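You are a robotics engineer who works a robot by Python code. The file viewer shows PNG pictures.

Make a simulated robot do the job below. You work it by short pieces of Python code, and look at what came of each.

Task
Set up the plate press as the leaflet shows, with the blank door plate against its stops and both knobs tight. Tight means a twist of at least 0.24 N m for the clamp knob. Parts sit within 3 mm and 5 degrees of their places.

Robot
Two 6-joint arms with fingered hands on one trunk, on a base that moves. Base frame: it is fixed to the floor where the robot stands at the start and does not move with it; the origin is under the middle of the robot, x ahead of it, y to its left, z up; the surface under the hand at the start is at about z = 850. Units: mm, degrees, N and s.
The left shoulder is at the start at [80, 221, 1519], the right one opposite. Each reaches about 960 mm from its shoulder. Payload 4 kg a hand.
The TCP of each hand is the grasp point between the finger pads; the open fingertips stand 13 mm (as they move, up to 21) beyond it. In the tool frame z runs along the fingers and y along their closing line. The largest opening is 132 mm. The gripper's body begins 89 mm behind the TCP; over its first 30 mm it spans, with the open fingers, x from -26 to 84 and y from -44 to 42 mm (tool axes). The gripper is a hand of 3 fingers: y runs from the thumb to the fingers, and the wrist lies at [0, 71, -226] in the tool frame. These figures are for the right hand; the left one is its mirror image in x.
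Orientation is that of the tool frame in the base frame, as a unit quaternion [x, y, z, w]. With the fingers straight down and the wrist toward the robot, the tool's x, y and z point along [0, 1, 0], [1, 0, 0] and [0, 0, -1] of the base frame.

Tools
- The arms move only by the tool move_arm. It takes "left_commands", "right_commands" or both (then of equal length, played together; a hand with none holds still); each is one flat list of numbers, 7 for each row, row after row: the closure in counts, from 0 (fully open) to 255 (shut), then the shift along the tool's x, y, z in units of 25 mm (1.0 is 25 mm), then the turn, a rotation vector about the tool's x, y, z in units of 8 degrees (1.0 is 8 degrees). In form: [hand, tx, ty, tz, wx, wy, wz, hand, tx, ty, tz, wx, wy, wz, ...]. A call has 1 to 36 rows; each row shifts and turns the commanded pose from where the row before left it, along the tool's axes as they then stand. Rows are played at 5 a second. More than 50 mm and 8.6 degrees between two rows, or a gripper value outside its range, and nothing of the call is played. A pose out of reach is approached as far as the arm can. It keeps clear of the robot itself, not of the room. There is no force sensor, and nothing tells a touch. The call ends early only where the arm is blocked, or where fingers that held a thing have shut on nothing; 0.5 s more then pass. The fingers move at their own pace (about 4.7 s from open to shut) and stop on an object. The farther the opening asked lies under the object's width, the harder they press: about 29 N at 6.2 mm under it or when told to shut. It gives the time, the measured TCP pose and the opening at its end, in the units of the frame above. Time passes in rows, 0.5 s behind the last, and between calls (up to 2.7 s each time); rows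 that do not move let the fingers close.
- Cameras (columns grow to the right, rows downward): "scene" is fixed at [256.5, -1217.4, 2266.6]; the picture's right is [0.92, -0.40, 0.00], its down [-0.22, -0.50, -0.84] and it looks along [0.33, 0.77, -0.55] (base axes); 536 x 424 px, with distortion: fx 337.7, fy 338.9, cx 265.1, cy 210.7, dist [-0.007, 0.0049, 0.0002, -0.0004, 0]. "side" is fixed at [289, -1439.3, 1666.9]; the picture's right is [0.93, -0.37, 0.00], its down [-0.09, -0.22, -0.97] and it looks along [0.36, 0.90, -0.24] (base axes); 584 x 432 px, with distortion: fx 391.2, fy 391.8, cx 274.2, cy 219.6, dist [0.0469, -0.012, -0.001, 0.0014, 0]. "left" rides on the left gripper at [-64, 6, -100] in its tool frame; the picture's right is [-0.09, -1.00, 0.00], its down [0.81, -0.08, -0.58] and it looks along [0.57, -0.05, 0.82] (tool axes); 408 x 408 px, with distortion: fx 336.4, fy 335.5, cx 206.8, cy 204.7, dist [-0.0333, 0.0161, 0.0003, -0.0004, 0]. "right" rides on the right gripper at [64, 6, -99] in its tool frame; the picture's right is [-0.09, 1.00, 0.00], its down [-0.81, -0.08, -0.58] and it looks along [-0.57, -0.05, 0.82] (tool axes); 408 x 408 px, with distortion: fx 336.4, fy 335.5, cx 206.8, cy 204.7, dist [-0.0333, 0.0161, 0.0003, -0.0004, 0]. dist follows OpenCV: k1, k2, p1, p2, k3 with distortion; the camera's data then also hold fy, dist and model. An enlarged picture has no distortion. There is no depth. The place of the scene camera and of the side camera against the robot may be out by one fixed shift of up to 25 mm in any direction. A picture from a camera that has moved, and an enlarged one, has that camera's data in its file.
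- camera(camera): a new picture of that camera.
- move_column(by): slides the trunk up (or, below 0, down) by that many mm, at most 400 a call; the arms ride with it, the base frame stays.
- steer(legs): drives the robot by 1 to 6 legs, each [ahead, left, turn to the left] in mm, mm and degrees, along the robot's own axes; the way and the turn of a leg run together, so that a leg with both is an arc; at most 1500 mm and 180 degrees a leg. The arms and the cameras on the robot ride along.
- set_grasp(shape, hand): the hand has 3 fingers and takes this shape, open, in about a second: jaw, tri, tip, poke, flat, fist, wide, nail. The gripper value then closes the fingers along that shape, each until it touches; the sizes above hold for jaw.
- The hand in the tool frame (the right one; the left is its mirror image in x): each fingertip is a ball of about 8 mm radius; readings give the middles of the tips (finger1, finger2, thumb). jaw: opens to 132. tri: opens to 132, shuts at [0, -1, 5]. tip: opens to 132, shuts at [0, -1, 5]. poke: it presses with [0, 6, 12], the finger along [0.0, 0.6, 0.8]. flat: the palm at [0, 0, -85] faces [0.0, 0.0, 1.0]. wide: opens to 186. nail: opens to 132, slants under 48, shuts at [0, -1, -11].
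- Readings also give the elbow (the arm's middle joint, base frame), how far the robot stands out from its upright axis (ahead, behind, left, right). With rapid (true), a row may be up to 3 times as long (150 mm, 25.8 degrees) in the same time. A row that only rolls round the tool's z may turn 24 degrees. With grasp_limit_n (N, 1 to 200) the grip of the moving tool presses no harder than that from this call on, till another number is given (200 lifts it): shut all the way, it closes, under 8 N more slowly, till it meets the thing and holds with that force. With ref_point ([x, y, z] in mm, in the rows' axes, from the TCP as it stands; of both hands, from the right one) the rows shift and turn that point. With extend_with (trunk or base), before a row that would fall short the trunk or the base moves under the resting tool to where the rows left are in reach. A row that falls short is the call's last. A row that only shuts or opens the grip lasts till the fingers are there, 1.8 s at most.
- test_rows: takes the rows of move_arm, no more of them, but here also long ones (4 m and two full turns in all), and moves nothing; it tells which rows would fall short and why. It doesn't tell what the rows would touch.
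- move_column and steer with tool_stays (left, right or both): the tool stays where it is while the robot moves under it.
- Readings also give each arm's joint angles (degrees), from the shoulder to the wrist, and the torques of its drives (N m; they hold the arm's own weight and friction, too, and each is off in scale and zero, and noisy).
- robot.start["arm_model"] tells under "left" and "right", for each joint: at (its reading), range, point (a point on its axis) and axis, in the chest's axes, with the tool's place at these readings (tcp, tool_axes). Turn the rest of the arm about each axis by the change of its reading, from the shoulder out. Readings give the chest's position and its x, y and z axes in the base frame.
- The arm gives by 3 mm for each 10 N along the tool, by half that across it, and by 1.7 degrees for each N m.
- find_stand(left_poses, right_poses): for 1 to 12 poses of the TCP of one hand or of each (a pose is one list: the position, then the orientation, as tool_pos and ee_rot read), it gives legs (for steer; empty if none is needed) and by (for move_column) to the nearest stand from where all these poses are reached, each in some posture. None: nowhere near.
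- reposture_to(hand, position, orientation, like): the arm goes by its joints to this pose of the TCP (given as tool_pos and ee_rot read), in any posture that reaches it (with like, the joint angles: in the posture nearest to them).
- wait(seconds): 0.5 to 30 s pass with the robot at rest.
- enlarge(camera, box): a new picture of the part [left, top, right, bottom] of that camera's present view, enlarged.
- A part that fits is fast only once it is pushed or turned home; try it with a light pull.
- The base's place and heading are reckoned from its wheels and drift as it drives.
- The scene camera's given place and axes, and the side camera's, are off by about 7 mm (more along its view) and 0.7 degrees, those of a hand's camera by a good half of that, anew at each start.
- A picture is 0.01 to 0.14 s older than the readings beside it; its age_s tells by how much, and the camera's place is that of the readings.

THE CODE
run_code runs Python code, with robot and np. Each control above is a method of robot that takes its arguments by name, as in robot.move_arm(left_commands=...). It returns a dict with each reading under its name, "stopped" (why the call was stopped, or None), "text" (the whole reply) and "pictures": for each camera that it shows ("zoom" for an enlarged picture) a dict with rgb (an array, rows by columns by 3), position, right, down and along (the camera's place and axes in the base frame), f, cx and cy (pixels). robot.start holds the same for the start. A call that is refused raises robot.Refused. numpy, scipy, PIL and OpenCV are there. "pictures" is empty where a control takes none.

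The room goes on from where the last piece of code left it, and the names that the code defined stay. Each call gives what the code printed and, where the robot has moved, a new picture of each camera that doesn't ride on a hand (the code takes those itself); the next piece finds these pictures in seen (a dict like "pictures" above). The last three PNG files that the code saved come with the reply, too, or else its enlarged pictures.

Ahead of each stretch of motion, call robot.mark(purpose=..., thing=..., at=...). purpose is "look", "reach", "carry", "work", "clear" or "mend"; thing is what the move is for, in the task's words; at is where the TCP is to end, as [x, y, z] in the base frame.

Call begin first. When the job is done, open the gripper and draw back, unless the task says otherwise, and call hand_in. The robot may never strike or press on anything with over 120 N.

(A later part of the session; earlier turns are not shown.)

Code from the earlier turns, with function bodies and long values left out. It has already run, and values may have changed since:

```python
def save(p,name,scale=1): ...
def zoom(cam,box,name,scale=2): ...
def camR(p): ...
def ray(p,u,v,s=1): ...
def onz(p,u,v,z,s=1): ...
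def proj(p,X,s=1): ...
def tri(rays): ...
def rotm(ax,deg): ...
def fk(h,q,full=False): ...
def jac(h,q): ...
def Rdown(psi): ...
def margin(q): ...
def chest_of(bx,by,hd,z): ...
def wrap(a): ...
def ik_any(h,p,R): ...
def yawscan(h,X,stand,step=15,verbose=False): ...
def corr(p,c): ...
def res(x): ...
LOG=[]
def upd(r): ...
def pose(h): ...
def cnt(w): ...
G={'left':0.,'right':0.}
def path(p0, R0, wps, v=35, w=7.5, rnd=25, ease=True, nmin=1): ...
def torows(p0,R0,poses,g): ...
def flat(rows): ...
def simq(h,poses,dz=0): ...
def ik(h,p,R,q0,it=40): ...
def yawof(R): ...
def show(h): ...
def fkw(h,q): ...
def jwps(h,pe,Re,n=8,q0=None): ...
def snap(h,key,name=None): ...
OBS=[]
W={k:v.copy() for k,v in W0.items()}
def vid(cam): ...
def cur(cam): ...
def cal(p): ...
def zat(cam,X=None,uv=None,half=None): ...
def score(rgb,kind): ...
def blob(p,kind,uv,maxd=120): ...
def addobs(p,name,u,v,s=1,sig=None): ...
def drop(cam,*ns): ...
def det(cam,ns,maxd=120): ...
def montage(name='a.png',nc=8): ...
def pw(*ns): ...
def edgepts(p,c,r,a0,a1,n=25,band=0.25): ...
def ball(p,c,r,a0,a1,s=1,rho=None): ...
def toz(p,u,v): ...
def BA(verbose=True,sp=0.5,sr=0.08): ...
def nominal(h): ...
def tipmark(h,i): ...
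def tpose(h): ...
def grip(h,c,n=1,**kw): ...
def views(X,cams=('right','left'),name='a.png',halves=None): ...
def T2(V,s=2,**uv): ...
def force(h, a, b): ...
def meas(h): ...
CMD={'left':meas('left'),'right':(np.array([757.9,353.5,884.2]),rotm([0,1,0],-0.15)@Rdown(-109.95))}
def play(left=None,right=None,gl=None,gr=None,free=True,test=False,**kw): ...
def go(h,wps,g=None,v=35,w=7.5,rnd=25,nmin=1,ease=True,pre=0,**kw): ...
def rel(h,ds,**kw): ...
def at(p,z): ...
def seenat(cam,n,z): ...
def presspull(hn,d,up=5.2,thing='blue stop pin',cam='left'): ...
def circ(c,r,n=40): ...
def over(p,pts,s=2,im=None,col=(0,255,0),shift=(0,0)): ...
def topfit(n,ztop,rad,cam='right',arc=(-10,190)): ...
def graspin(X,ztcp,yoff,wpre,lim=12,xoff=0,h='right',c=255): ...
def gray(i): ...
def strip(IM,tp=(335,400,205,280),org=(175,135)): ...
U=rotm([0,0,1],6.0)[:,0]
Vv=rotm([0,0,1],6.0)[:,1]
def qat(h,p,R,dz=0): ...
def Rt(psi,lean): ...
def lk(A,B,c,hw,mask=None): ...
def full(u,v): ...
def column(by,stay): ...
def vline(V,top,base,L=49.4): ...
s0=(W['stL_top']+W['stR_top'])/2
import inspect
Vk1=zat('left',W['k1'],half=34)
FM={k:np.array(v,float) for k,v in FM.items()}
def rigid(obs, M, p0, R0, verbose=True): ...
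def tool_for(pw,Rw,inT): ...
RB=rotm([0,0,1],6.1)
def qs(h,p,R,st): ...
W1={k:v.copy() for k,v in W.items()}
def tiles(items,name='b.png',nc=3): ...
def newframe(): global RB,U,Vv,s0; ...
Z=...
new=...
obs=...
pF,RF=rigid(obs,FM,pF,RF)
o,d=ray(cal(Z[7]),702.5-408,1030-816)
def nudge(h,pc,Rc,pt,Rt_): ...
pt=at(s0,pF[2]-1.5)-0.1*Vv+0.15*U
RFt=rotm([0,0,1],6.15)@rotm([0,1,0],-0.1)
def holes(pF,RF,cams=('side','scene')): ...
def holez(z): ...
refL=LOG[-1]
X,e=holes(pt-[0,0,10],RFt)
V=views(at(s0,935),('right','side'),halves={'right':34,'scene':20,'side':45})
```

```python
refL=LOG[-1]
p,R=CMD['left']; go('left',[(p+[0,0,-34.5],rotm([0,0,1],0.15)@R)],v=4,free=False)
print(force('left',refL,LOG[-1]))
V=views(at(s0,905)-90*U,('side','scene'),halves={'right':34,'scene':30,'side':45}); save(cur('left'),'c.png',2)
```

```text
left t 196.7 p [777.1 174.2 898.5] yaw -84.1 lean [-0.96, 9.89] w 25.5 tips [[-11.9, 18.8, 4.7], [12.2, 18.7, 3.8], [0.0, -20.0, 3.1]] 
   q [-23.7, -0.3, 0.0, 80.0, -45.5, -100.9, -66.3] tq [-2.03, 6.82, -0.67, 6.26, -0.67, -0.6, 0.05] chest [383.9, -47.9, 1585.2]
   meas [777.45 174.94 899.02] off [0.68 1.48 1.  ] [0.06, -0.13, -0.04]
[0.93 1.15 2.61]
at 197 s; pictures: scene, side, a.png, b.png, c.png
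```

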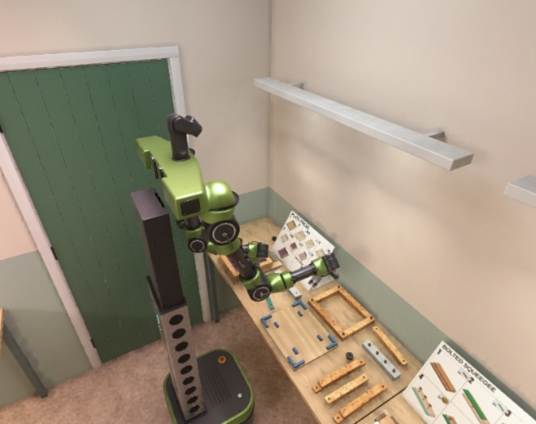

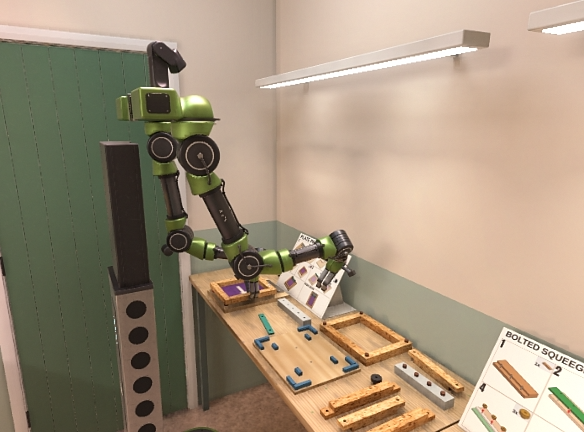

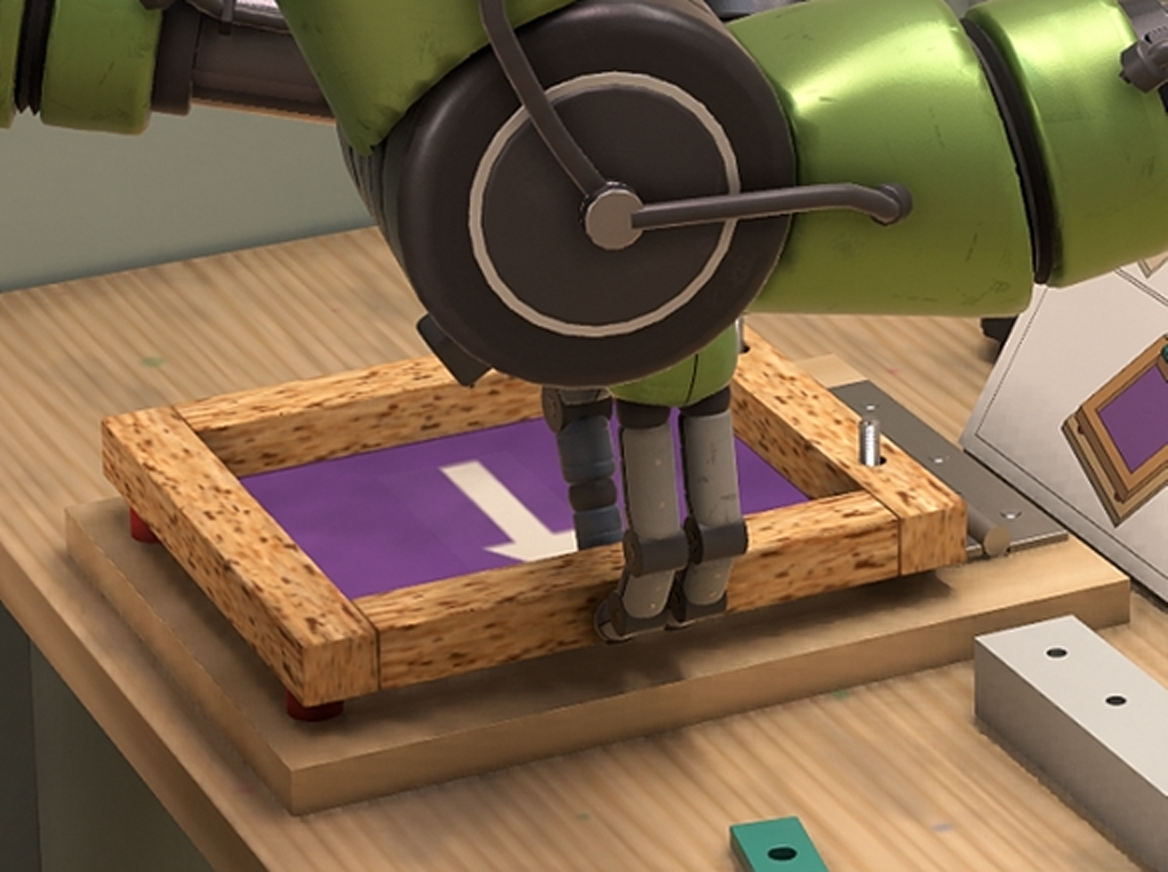

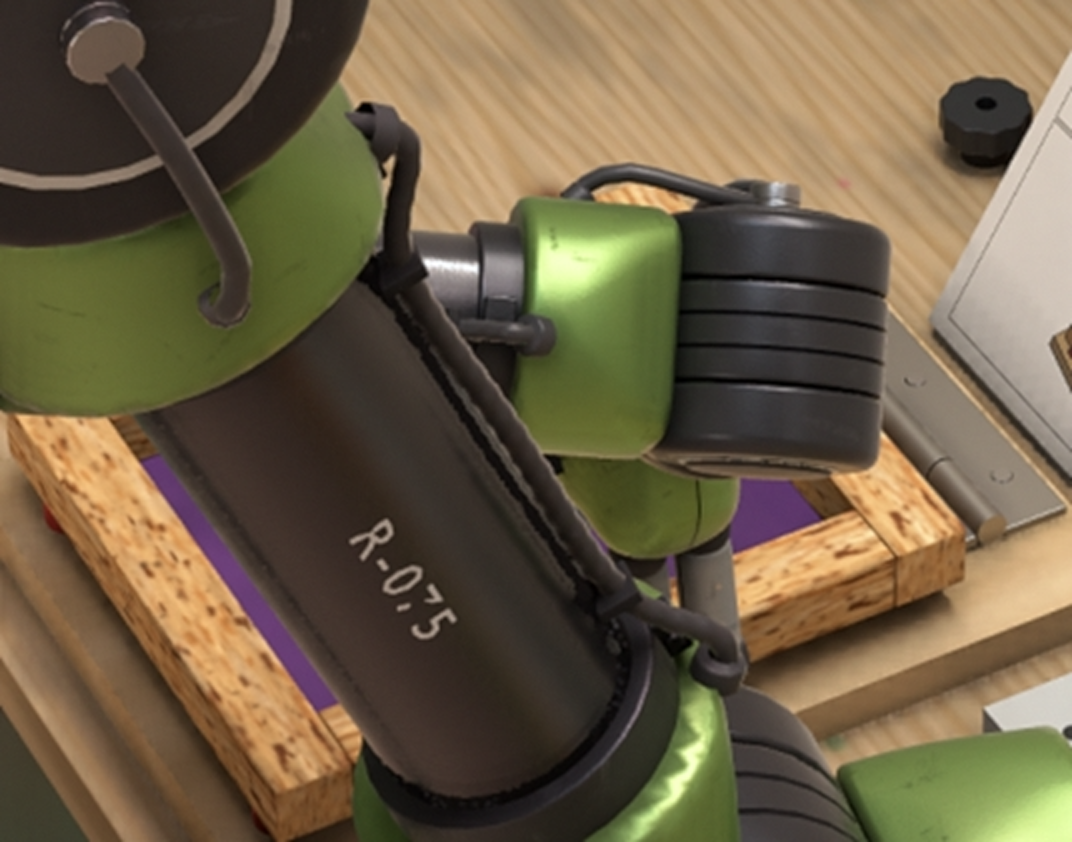

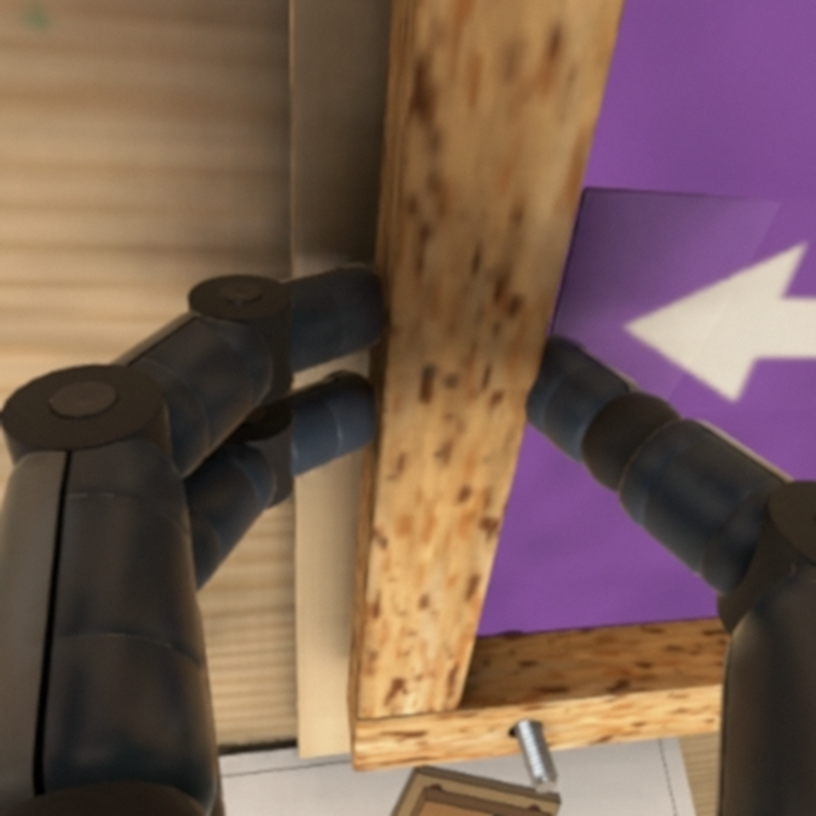

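```python
import time
t0=time.time()
for bx in(330,300,270):
  for cz in(1585,1545,1505):
    st=(bx,283-(882-bx)*np.tan(np.radians(6)),6,cz)
    print(bx,cz,'L',yawscan('left',at(W['stL_top'],936),st),' R',yawscan('right',at(W['stR_top'],936),st),'k1',qs('left',at(W['k1'],870),Rdown(-160),st))
for cz in(1585,1545,1505):
    st=(383,-46,5.7,cz); print(cz,[(psi,qs('left',at(W['k1'],870),Rdown(psi),st)) for psi in(-180,-135)],[(psi,qs('right',at(W['k2'],870),Rdown(psi),st)) for psi in(-170,-185)])
print(time.time()-t0)
Z=tiles([('side',at(W['k2'],862),10),('scene',at(W['k2'],862),10),('scene',at(W['k1'],862),10)]); save(Vk1,'c.png',2)
for z,n in zip(Z,'ab'): save(z,n+'.png',2)
```

```text
330 1585 L #######|######|######|####7#  R ##7####|######|######|###### k1 None
330 1545 L #######|#66666|66####|####7#  R ##7####|####66|66666#|###### k1 None
330 1505 L #######|666666|666###|####7#  R ##7####|###666|666666|###### k1 [ -11.19   39.87   31.35  -26.96  -37.12 -138.11]
300 1585 L #######|##    |  ####|####7#  R ##7####|####  |    ##|###### k1 None
300 1545 L #######|###666|6#####|####7#  R ##7####|#####6|666###|###### k1 None
300 1505 L #######|#66666|666###|####7#  R ##7####|###666|66666#|###### k1 None
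270 1585 L #######|      |    ##|####7#  R #######|##    |      |###### k1 None
270 1545 L #######|##    |  ####|####7#  R ##7####|####  |    ##|###### k1 None
270 1505 L #######|##6666|66####|####7#  R #77####|####66|6666##|###### k1 None
1585 [(-180, None), (-135, None)] [(-170, array([ 38.4 ,  28.29,  37.03,  41.16, -41.48, 111.52])), (-185, array([ 36.66,  25.31,  42.03,  30.16, -34.06, 133.83]))]
1545 [(-180, None), (-135, None)] [(-170, array([ 38.4 ,  23.39,  52.46,  34.8 , -49.81, 120.58])), (-185, array([ 36.66,  21.17,  55.9 ,  24.51, -42.71, 141.02]))]
1505 [(-180, array([ 19.33,  37.25,  36.15,  25.59, -39.02, 139.91])), (-135, array([  13.92,   37.29,   36.08,  -25.89,  -39.13, -139.41]))] [(-170, array([ 38.4 ,  20.99,  63.09,  31.44, -56.71, 126.19])), (-185, array([ 36.66,  19.04,  66.  ,  21.54, -50.05, 145.32]))]
5.325408220291138
at 197 s; pictures: c.png, a.png, b.png
```

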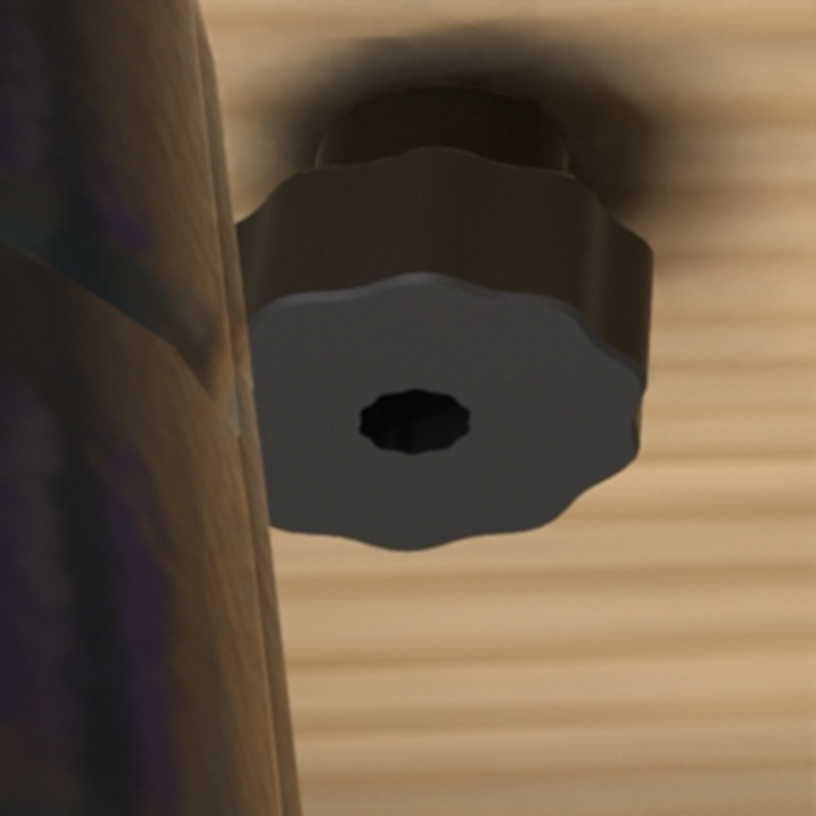

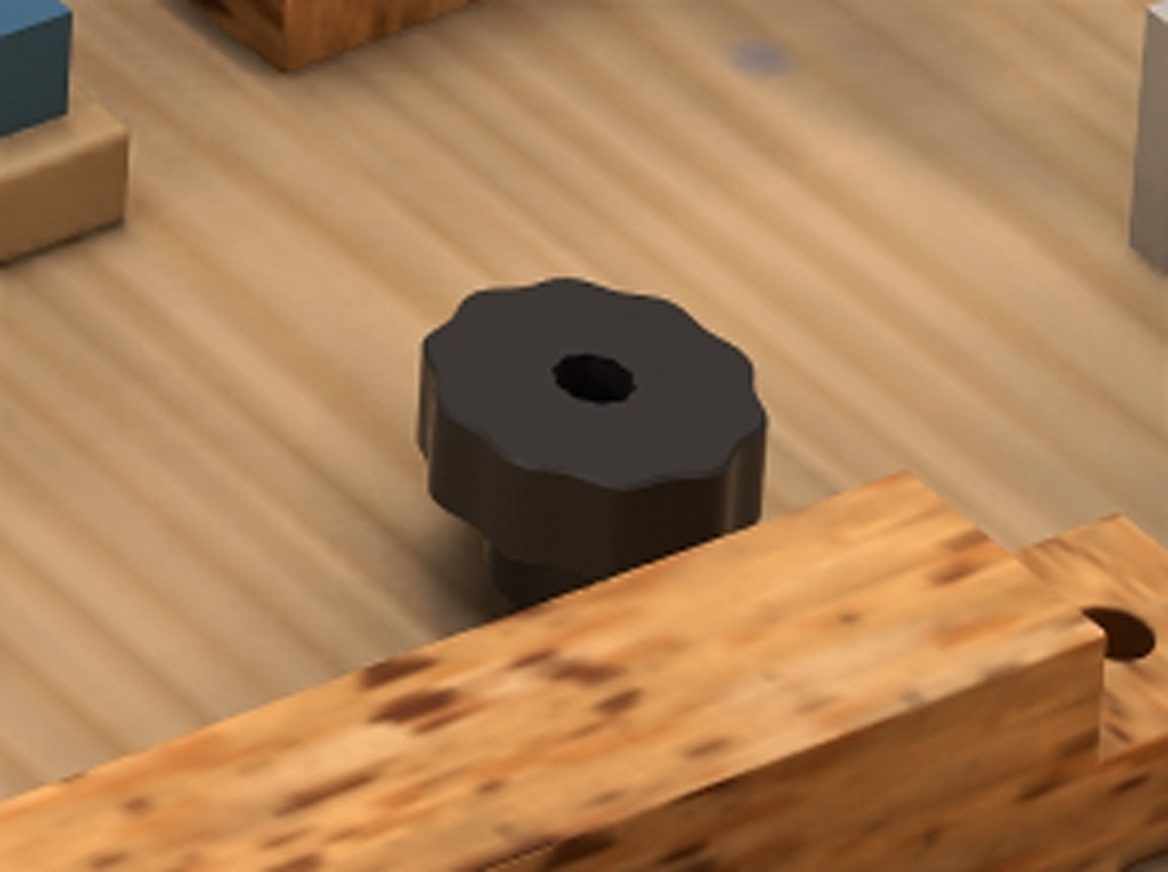

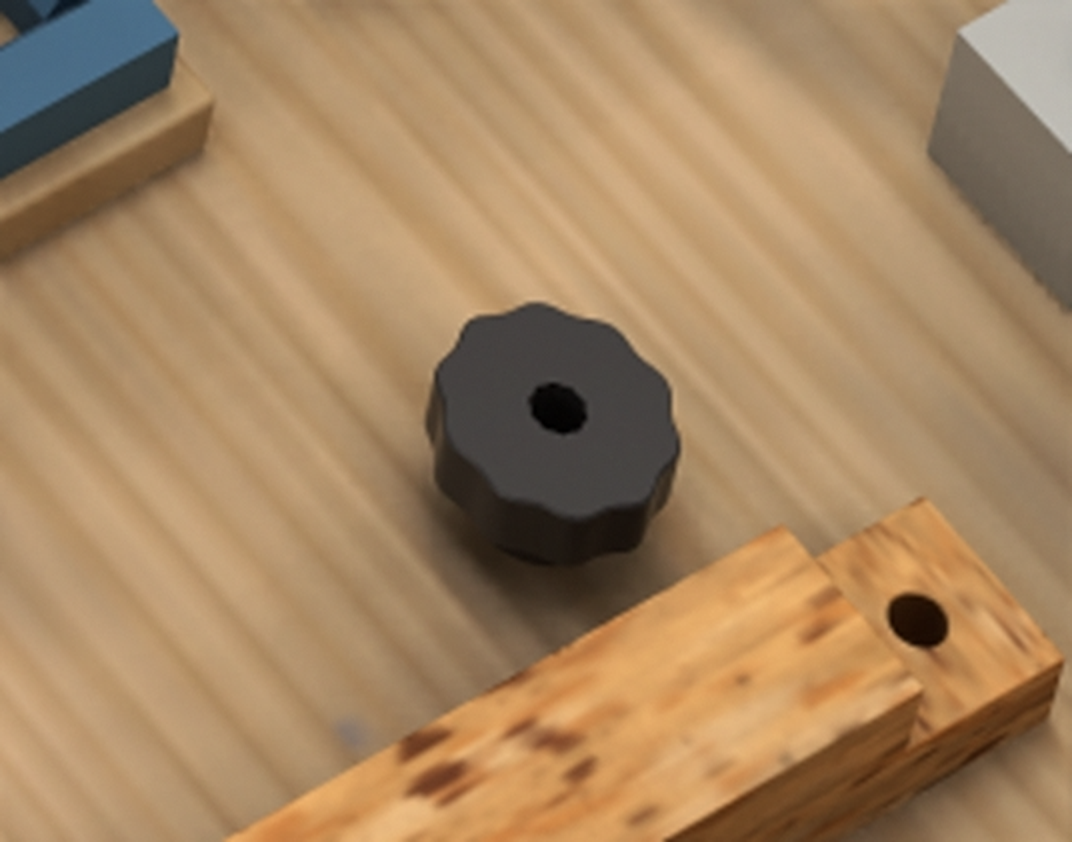

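```python
Vk={'side':Z[0],'scene':Z[1]}
k2,e=T2(Vk,side=(594,378),scene=(558,408)); print('k2',k2,e,W['k2'])
print('wood corner',T2(Vk,side=(905,471),scene=(782,526)),'edge',onz(cal(Z[1]),225,840,874,2))
print('holder corner',T2(Vk,side=(1147,8),scene=(958,33)),'jig corner',T2(Vk,side=(128,130),scene=(214,101)))
for uv in [(537,302),(608,322),(668,376),(680,442),(650,496),(578,520),(503,503),(447,445),(435,378),(468,320)]:
    d=onz(cal(Z[1]),*uv,k2[2],2)-k2; print('lobe r %.1f az %.0f'%(np.hypot(*d[:2]),np.degrees(np.arctan2(d[1],d[0]))),end='; ')
o,d=ray(cal(Z[0]),430,395,2); A=onz(cal(Z[0]),430,398,k2[2],2); o,d=ray(cal(Z[0]),430,492,2); print('\nhead bottom',(o+d*np.linalg.norm((A-o)[:2])/np.linalg.norm(d[:2])))
print('boss dia',(569-316)/2/Vk1['f']*np.linalg.norm(at(W1['k1'],853)-cal(Vk1)['position']),'hole',(471-359)/2/Vk1['f']*np.linalg.norm(W1['k1']-cal(Vk1)['position']))
addobs(Vk1,'k1',415,421,2); addobs(Z[0],'k2',594,378,2); addobs(Z[1],'k2',558,408,2); addobs(V['scene'],'k1',986,103,2); BA(verbose=False); newframe(); print(W['k1'],W['k2'],W['barh1'],W['barh2'])
zb=[zat('right',W[k],half=50) for k in('barh1','barh2')]
for z,n in zip(zb,'ab'): save(z,n+'.png',2)
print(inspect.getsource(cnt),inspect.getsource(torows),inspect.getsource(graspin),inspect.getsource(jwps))
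```

```text
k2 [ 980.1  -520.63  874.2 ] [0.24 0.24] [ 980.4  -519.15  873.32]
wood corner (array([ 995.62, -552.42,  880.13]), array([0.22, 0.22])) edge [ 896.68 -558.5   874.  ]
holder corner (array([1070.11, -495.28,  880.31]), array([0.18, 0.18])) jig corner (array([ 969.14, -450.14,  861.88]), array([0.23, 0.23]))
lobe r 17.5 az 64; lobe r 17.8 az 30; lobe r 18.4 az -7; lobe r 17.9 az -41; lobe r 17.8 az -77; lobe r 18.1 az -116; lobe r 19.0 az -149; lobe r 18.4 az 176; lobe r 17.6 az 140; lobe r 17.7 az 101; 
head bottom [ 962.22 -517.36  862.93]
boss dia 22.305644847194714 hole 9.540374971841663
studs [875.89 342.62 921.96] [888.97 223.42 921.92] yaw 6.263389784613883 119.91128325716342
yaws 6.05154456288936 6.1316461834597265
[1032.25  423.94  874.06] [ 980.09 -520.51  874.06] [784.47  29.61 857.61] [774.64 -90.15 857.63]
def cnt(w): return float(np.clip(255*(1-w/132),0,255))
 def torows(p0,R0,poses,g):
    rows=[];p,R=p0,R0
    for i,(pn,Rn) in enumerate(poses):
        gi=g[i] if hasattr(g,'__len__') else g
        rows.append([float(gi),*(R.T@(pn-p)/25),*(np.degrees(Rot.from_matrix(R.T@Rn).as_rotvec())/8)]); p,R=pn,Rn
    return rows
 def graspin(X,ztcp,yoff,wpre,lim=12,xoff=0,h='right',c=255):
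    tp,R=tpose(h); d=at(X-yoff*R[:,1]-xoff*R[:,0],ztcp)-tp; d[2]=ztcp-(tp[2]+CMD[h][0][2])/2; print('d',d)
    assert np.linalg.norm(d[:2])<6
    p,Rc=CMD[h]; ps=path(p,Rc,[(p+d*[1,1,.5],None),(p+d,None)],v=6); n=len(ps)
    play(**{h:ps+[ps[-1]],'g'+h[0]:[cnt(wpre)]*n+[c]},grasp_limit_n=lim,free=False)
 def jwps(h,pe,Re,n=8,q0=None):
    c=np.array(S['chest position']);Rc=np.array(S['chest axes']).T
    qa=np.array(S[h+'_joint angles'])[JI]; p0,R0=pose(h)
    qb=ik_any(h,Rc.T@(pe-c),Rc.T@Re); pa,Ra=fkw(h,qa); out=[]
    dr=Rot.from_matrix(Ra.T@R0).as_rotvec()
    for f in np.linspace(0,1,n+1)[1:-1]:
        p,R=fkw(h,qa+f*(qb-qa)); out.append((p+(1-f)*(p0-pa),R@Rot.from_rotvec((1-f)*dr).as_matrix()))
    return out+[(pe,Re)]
at 197 s; pictures: a.png, b.png
```

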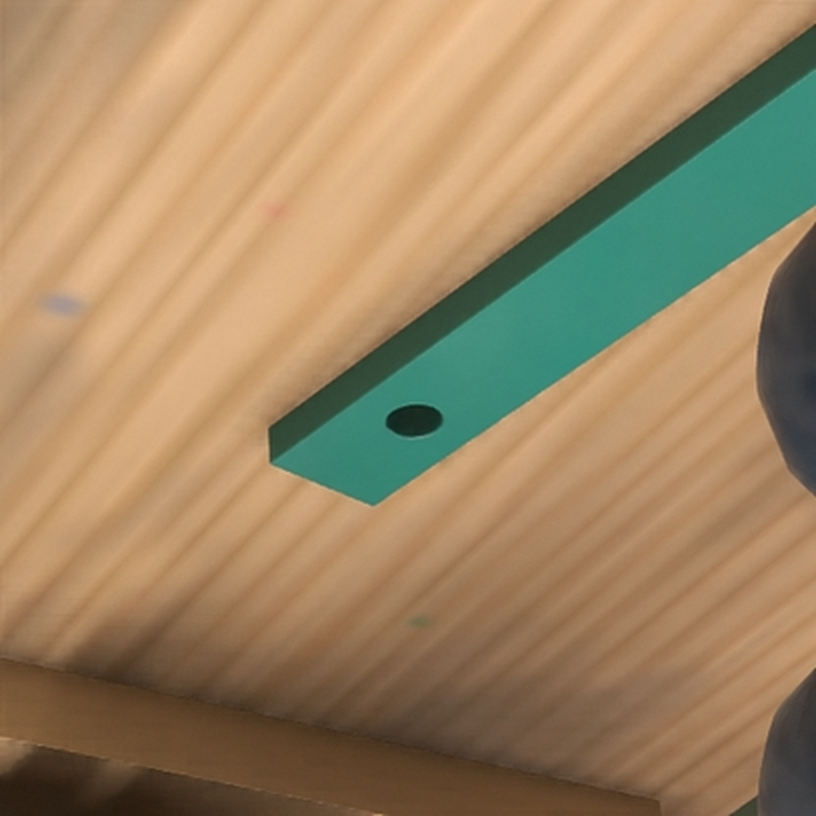

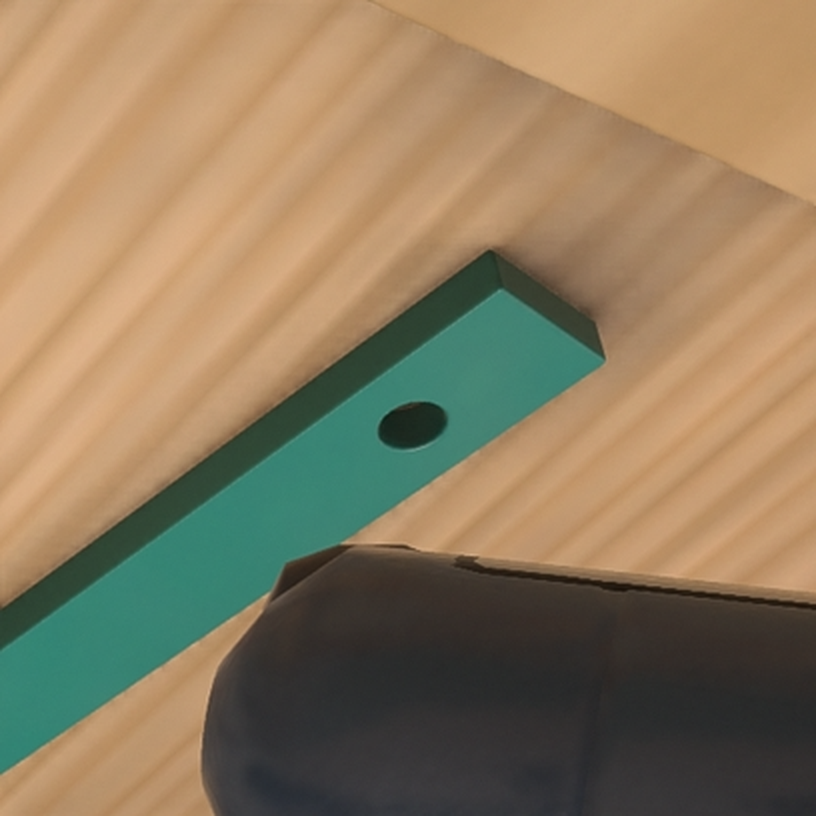

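```python
bc=(W['barh1']+W['barh2'])/2; bv=W['barh1']-W['barh2']; bv[2]=0; bv/=np.linalg.norm(bv); bu=np.array([bv[1],-bv[0],0]); byaw=np.degrees(np.arctan2(bu[1],bu[0]))
for z,uv in[(zb[0],(271,462)),(zb[0],(373,506)),(zb[1],(501,288)),(zb[1],(605,359)),(zb[1],(378,431)),(zb[1],(448,419))]:
    d=onz(cal(z),*uv,857.6,2)-bc; print(round(d@bu,1),round(d@bv,1),end='; ')
print(byaw)
robot.mark(purpose='clear',thing='screen frame',at=[777,168,945])
p,R=CMD['left']
ps=[(p,R)]+path(p,R,[(p+[0,-2,22],R),(p+[0,-8,47],Rt(-92,-6))],v=14)
play(left=ps,gl=[cnt(46)]*3+[cnt(70)])
gb=at(bc+6*bv,849); RBAR=Rdown(byaw-180)
robot.mark(purpose='reach',thing='clamp bar',at=gb.tolist())
upd(robot.set_grasp(shape='nail',hand='left')); G['left']=0
ps=path(*CMD['left'],[(at(gb+[0,60,0],940),Rdown(-160)),(at(gb,905),RBAR),(at(gb,875),RBAR)],v=[25,20,10],w=6.5)
print(len(ps)); print(simq('left',ps)[::3]); play(left=ps,gl=cnt(38),test=True)
```

```text
10.7 85.8; -13.1 86.4; 10.2 -83.8; -12.9 -83.9; 1.5 -55.1; -4.7 -62.8; -4.6931434885045915
left t 199.3 p [776.  166.5 945. ] yaw -92.0 lean [0.1, 5.83] w 69.1 tips [[-11.8, 42.1, 6.3], [11.5, 42.2, 6.3], [-0.3, -44.1, 3.8]] 
   q [-23.4, -4.3, 0.0, 93.2, -44.7, -100.5, -77.9] tq [-0.53, 5.89, -0.52, 7.28, -0.48, -0.13, 0.01] chest [383.7, -48.1, 1585.2]
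   meas [776.47 165.96 945.17] off [-0.3   0.5   0.15] [-0.17, 0.13, 0.11]
20
[[ -23.68   -4.11   92.58  -44.62  -99.45  -78.79    0.03   15.55]
 [ -28.5    -6.08   94.75  -44.23  -91.2   -88.06    0.     23.8 ]
 [ -32.64   -7.66   96.49  -42.12  -81.54  -99.      0.     33.46]
 [ -35.53   -8.48   97.43  -37.72  -71.59 -111.64    0.     43.41]
 [ -38.25   -7.94   95.32  -31.69  -61.25 -125.09    0.     46.91]
 [ -40.87   -5.9    88.81  -25.2   -49.98 -138.74    0.     33.26]
 [ -41.49   -4.39   82.75  -27.4   -46.18 -135.3     0.     36.7 ]]
20 rows; every row is in reach
left fingertips at the last pose, as now bent (base frame): [[709.0, -6.0, 869.0], [707.0, -30.0, 869.0], [855.0, -30.0, 872.0]]
at 200 s; pictures: scene, side
```

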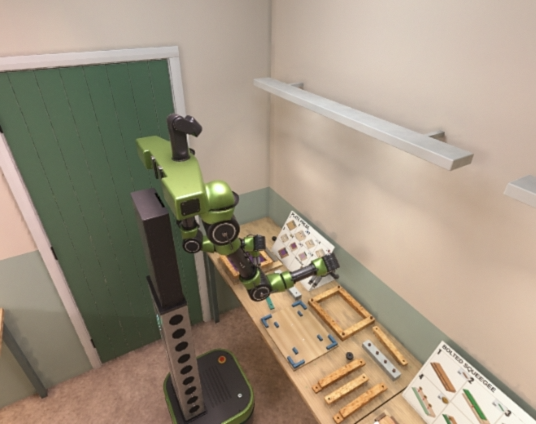

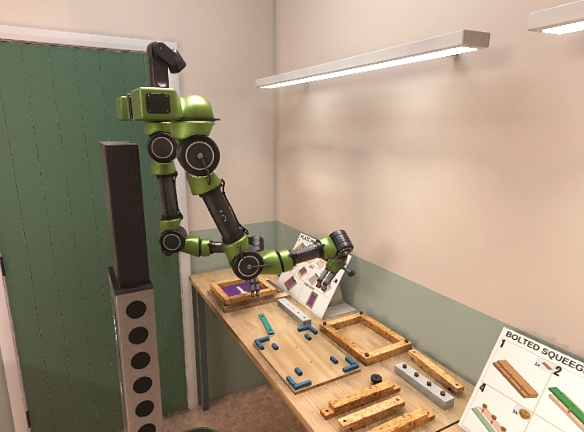

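```python
play(left=ps,gl=cnt(38))
V=views(at(gb,862),('side','right'),halves={'side':25,'right':80}); save(cur('left'),'c.png',2)
```

```text
left t 204.7 p [779.9 -24.3 875.6] yaw 175.1 lean [0.41, 0.06] w 37.9 tips [[-12.1, 26.5, -11.6], [11.9, 26.7, -11.3], [0.5, -28.6, -12.0]] 
   q [-42.0, -4.9, 0.0, 83.2, -28.2, -45.9, -134.5] tq [-0.29, 6.27, -0.55, 7.14, -0.32, 0.67, 0.08] chest [383.7, -48.4, 1585.2]
   meas [780.77 -23.92 874.99] off [ 0.73  0.37 -0.01] [0.14, -0.33, -0.24]
at 205 s; pictures: scene, side, a.png, b.png, c.png
```

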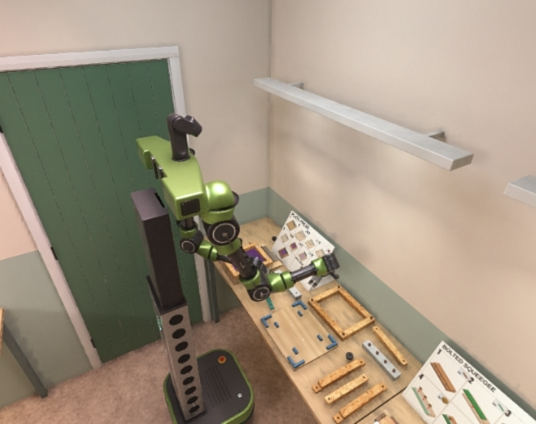

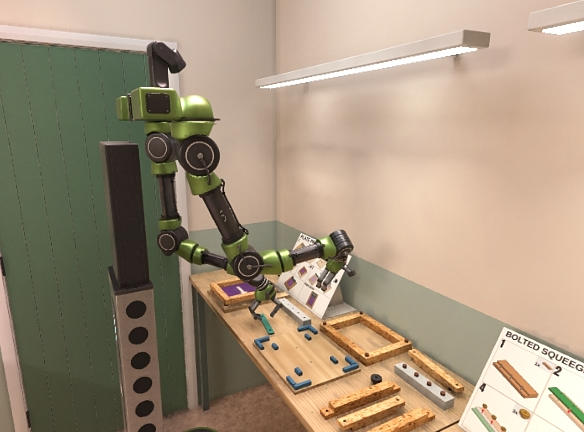

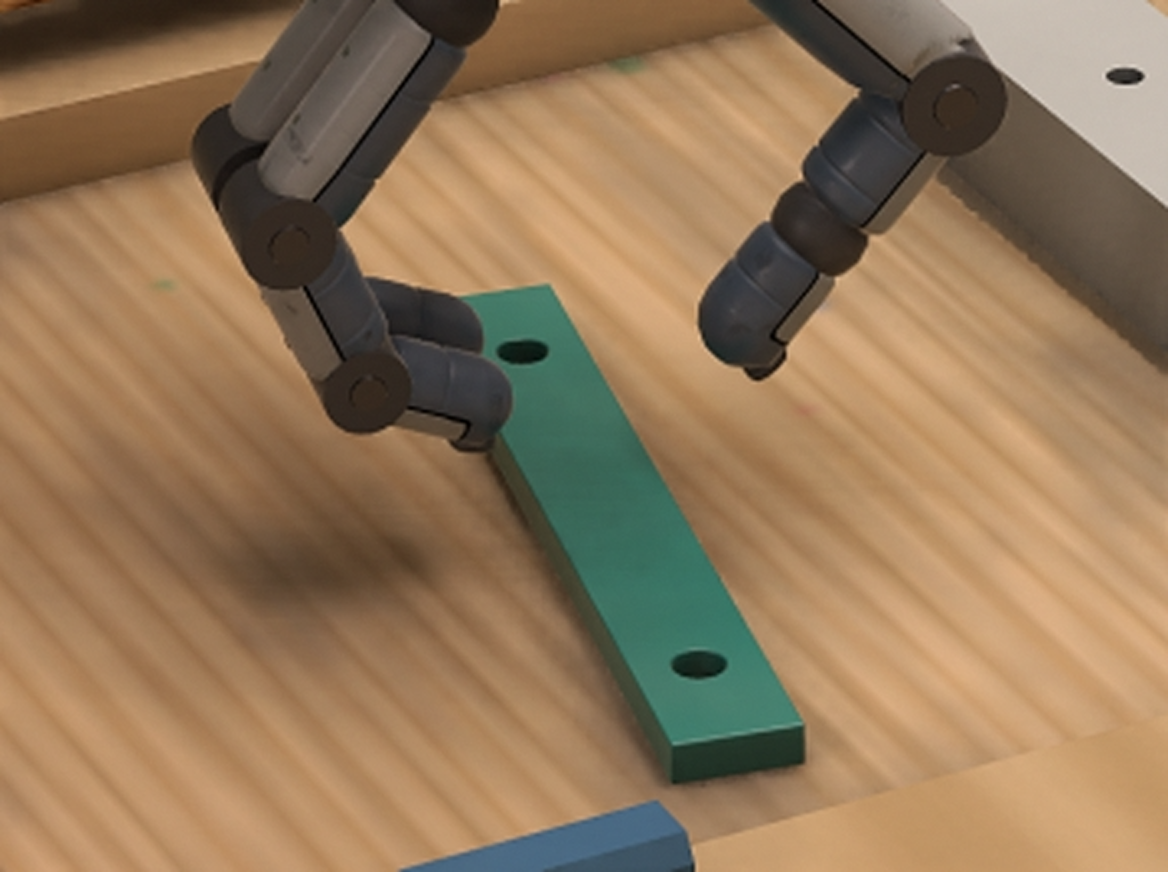

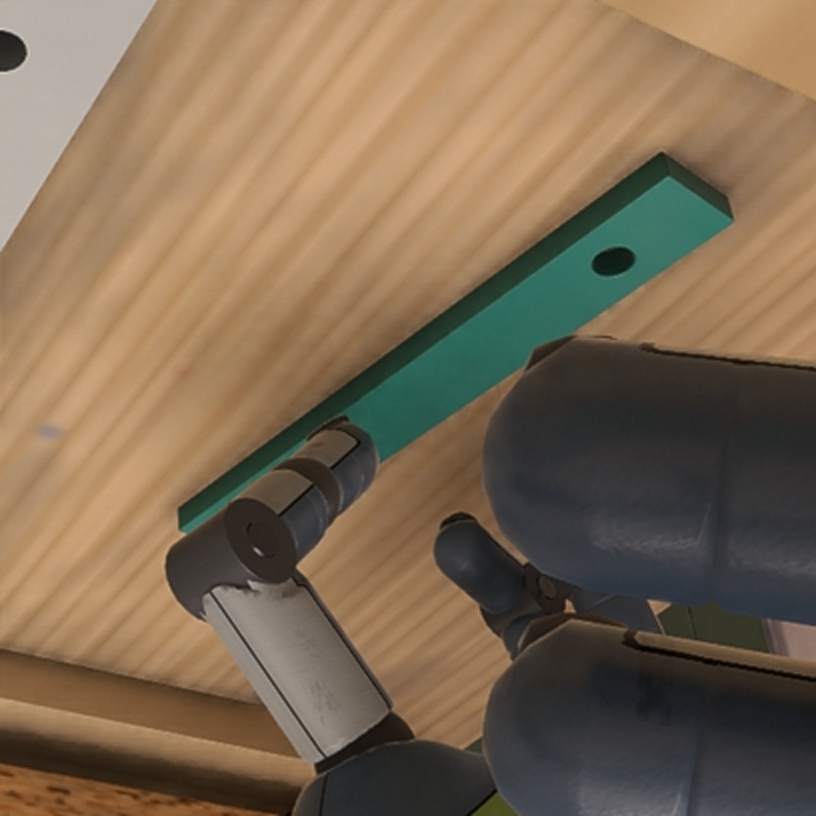

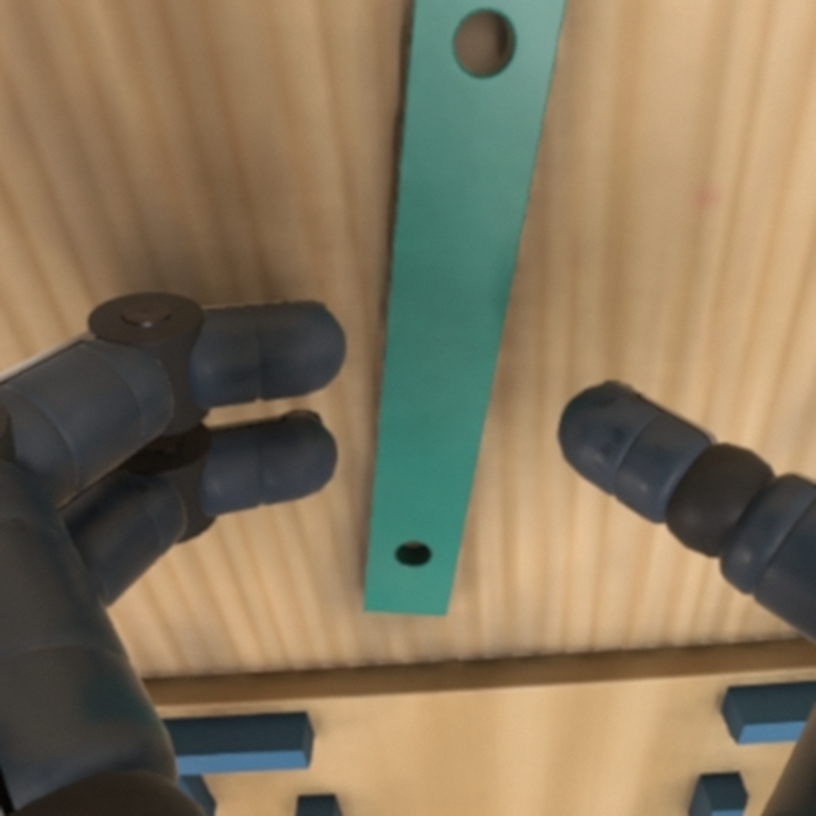

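```python
print(T2(V,side=(760,380),right=(338,418)),T2(V,side=(474,451),right=(456,513)))
lf=cur('left'); tp,R=tpose('left')
hs=[onz(cal(lf),*uv,857.6,2) for uv in((484.5,43),(413,553.5))]
for X,k in zip(hs,('barh1','barh2')): print(X,X-W[k],R.T@(X-tp))
print(tp,CMD['left'][0])
```

```text
(array([809.08, -29.82, 876.81]), array([1.02, 1.02])) (array([757.16, -15.04, 871.14]), array([6.26, 6.26]))
[785.8   31.45 857.6 ] [ 1.33  1.84 -0.01] [-55.29   0.26  17.29]
[775.06 -88.46 857.6 ] [ 0.43  1.69 -0.03] [65.1   0.68 16.8 ]
[781.24 -23.72 874.67] [780.34 -24.15 875.  ]
at 205 s; pictures: none, as the robot has not moved
```

```python
refL=LOG[-1]
Xb=(hs[0]+hs[1])/2
graspin(Xb,848.3,-0.5,38,lim=8,xoff=5.5,h='left')
print(force('left',refL,LOG[-1]))
V=views(at(gb,862),('side',),halves={'side':20,'right':80}); save(cur('left'),'c.png',2)
```

```text
d [ -0.84   0.74 -26.53]
left t 208.1 p [779.8 -22.9 851.7] yaw 175.1 lean [0.56, -0.11] w 19.3 tips [[-12.2, 16.3, -11.2], [11.5, 17.1, -12.0], [0.5, -16.1, -14.3]] 
   q [-41.9, -3.6, 0.0, 77.5, -30.5, -41.9, -131.5] tq [-0.47, 5.07, -0.4, 6.07, -0.16, 0.5, 0.06] chest [382.7, -48.2, 1583.5]
   meas [780.28 -23.62 851.24] off [ 0.78 -0.22  2.78] [-0.06, -0.37, -0.16]
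[0.52 0.   2.33]
at 208 s; pictures: scene, side, a.png, c.png
```

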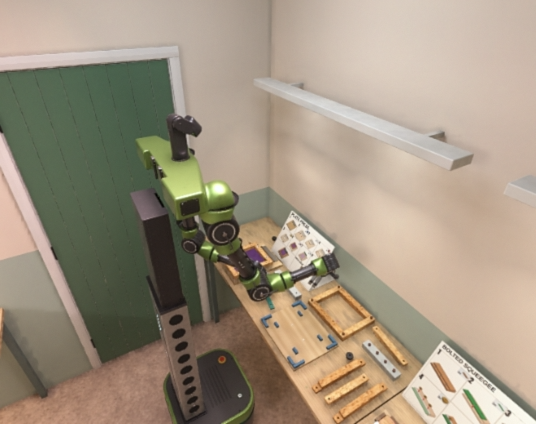

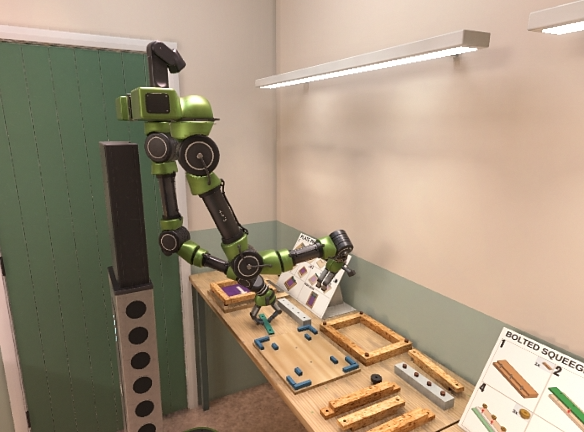

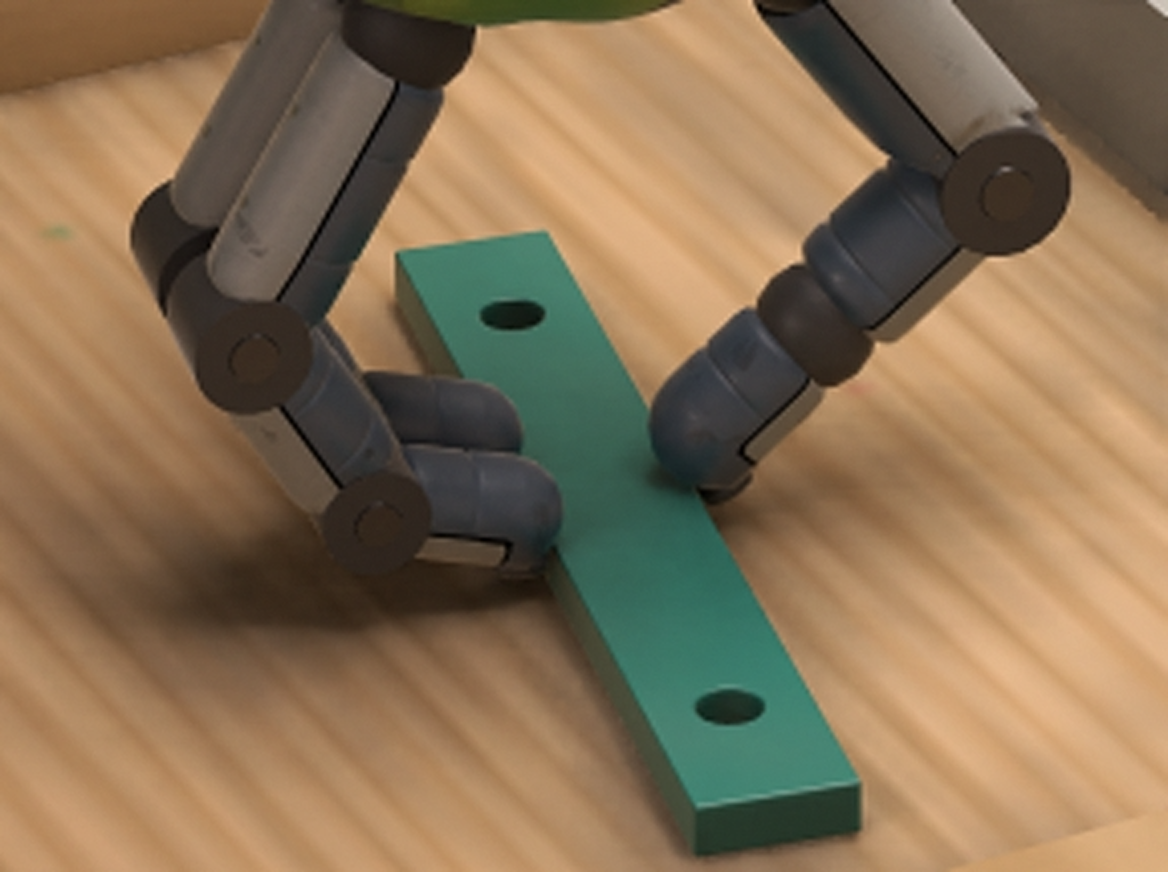

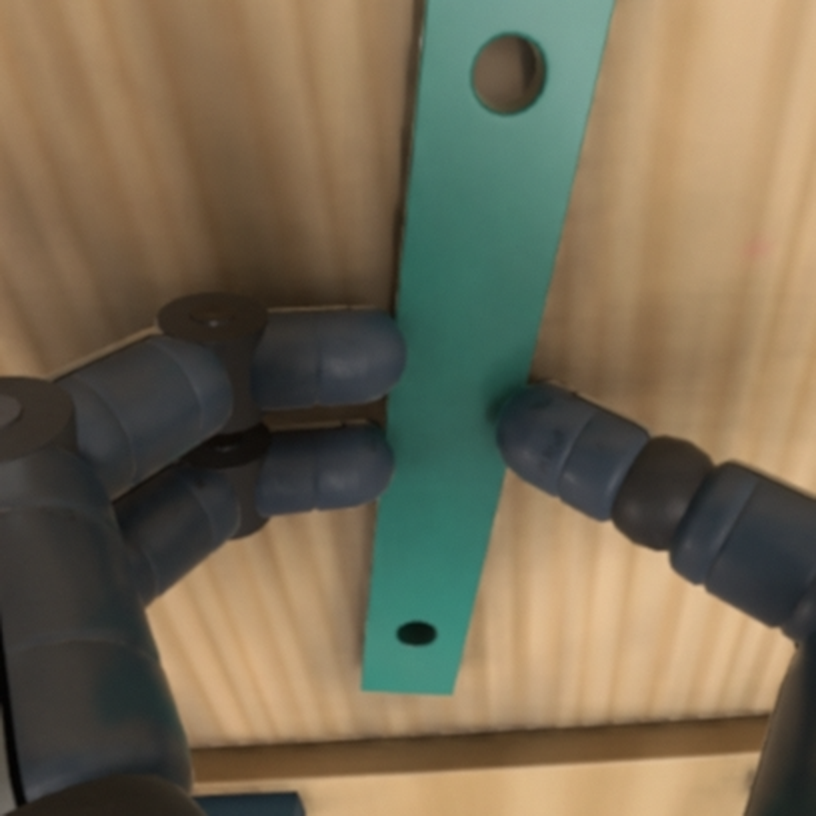

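```python
robot.mark(purpose='carry',thing='clamp bar',at=at(s0+5.5*Vv,907).tolist())
rel('left',[(0,0,14)],v=4,free=False)
V=views(at(gb,862),('side',),halves={'side':20,'right':80}); save(cur('left'),'c.png',2)
```

```text
STOPPED: stopped in row 6 (left hand): the held thing left the tool; the commanded pose is now the measured one
left t 209.6 p [780.  -22.6 863.4] yaw 175.1 lean [0.4, -0.1] w 3.6 tips [[-11.9, 9.9, -10.1], [12.1, 10.7, -9.7], [0.3, -10.6, -11.1]] 
   q [-41.9, -4.5, 0.0, 80.5, -29.2, -43.9, -133.2] tq [-0.96, 5.76, -0.1, 7.43, -0.13, 0.42, -0.02] chest [383.0, -48.2, 1584.6]
   meas [779.53 -22.6  861.76] off [ 0.03  0.81 -0.7 ] [-0.05, -0.25, -0.17]
Traceback (most recent call last):
  File "code114", line 2, in <module>
    rel('left',[(0,0,14)],v=4,free=False)
    ~~~^^^^^^^^^^^^^^^^^^^^^^^^^^^^^^^^^^
  File "code31", line 27, in rel
    def rel(h,ds,**kw): return go(h,[(CMD[h][0]+np.array(d,float),None) for d in ds],**kw)
                               ~~^^^^^^^^^^^^^^^^^^^^^^^^^^^^^^^^^^^^^^^^^^^^^^^^^^^^^^^^^
  File "code31", line 26, in go
    return play(**{h:ps,'g'+h[0]:g},**kw)
  File "code31", line 22, in play
    if r.get('stopped'): raise RuntimeError(r['stopped'])
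                         ^^^^^^^^^^^^^^^^^^^^^^^^^^^^^^^^
RuntimeError: stopped in row 6 (left hand): the held thing left the tool; the commanded pose is now the measured one
at 210 s; pictures: scene, side
```

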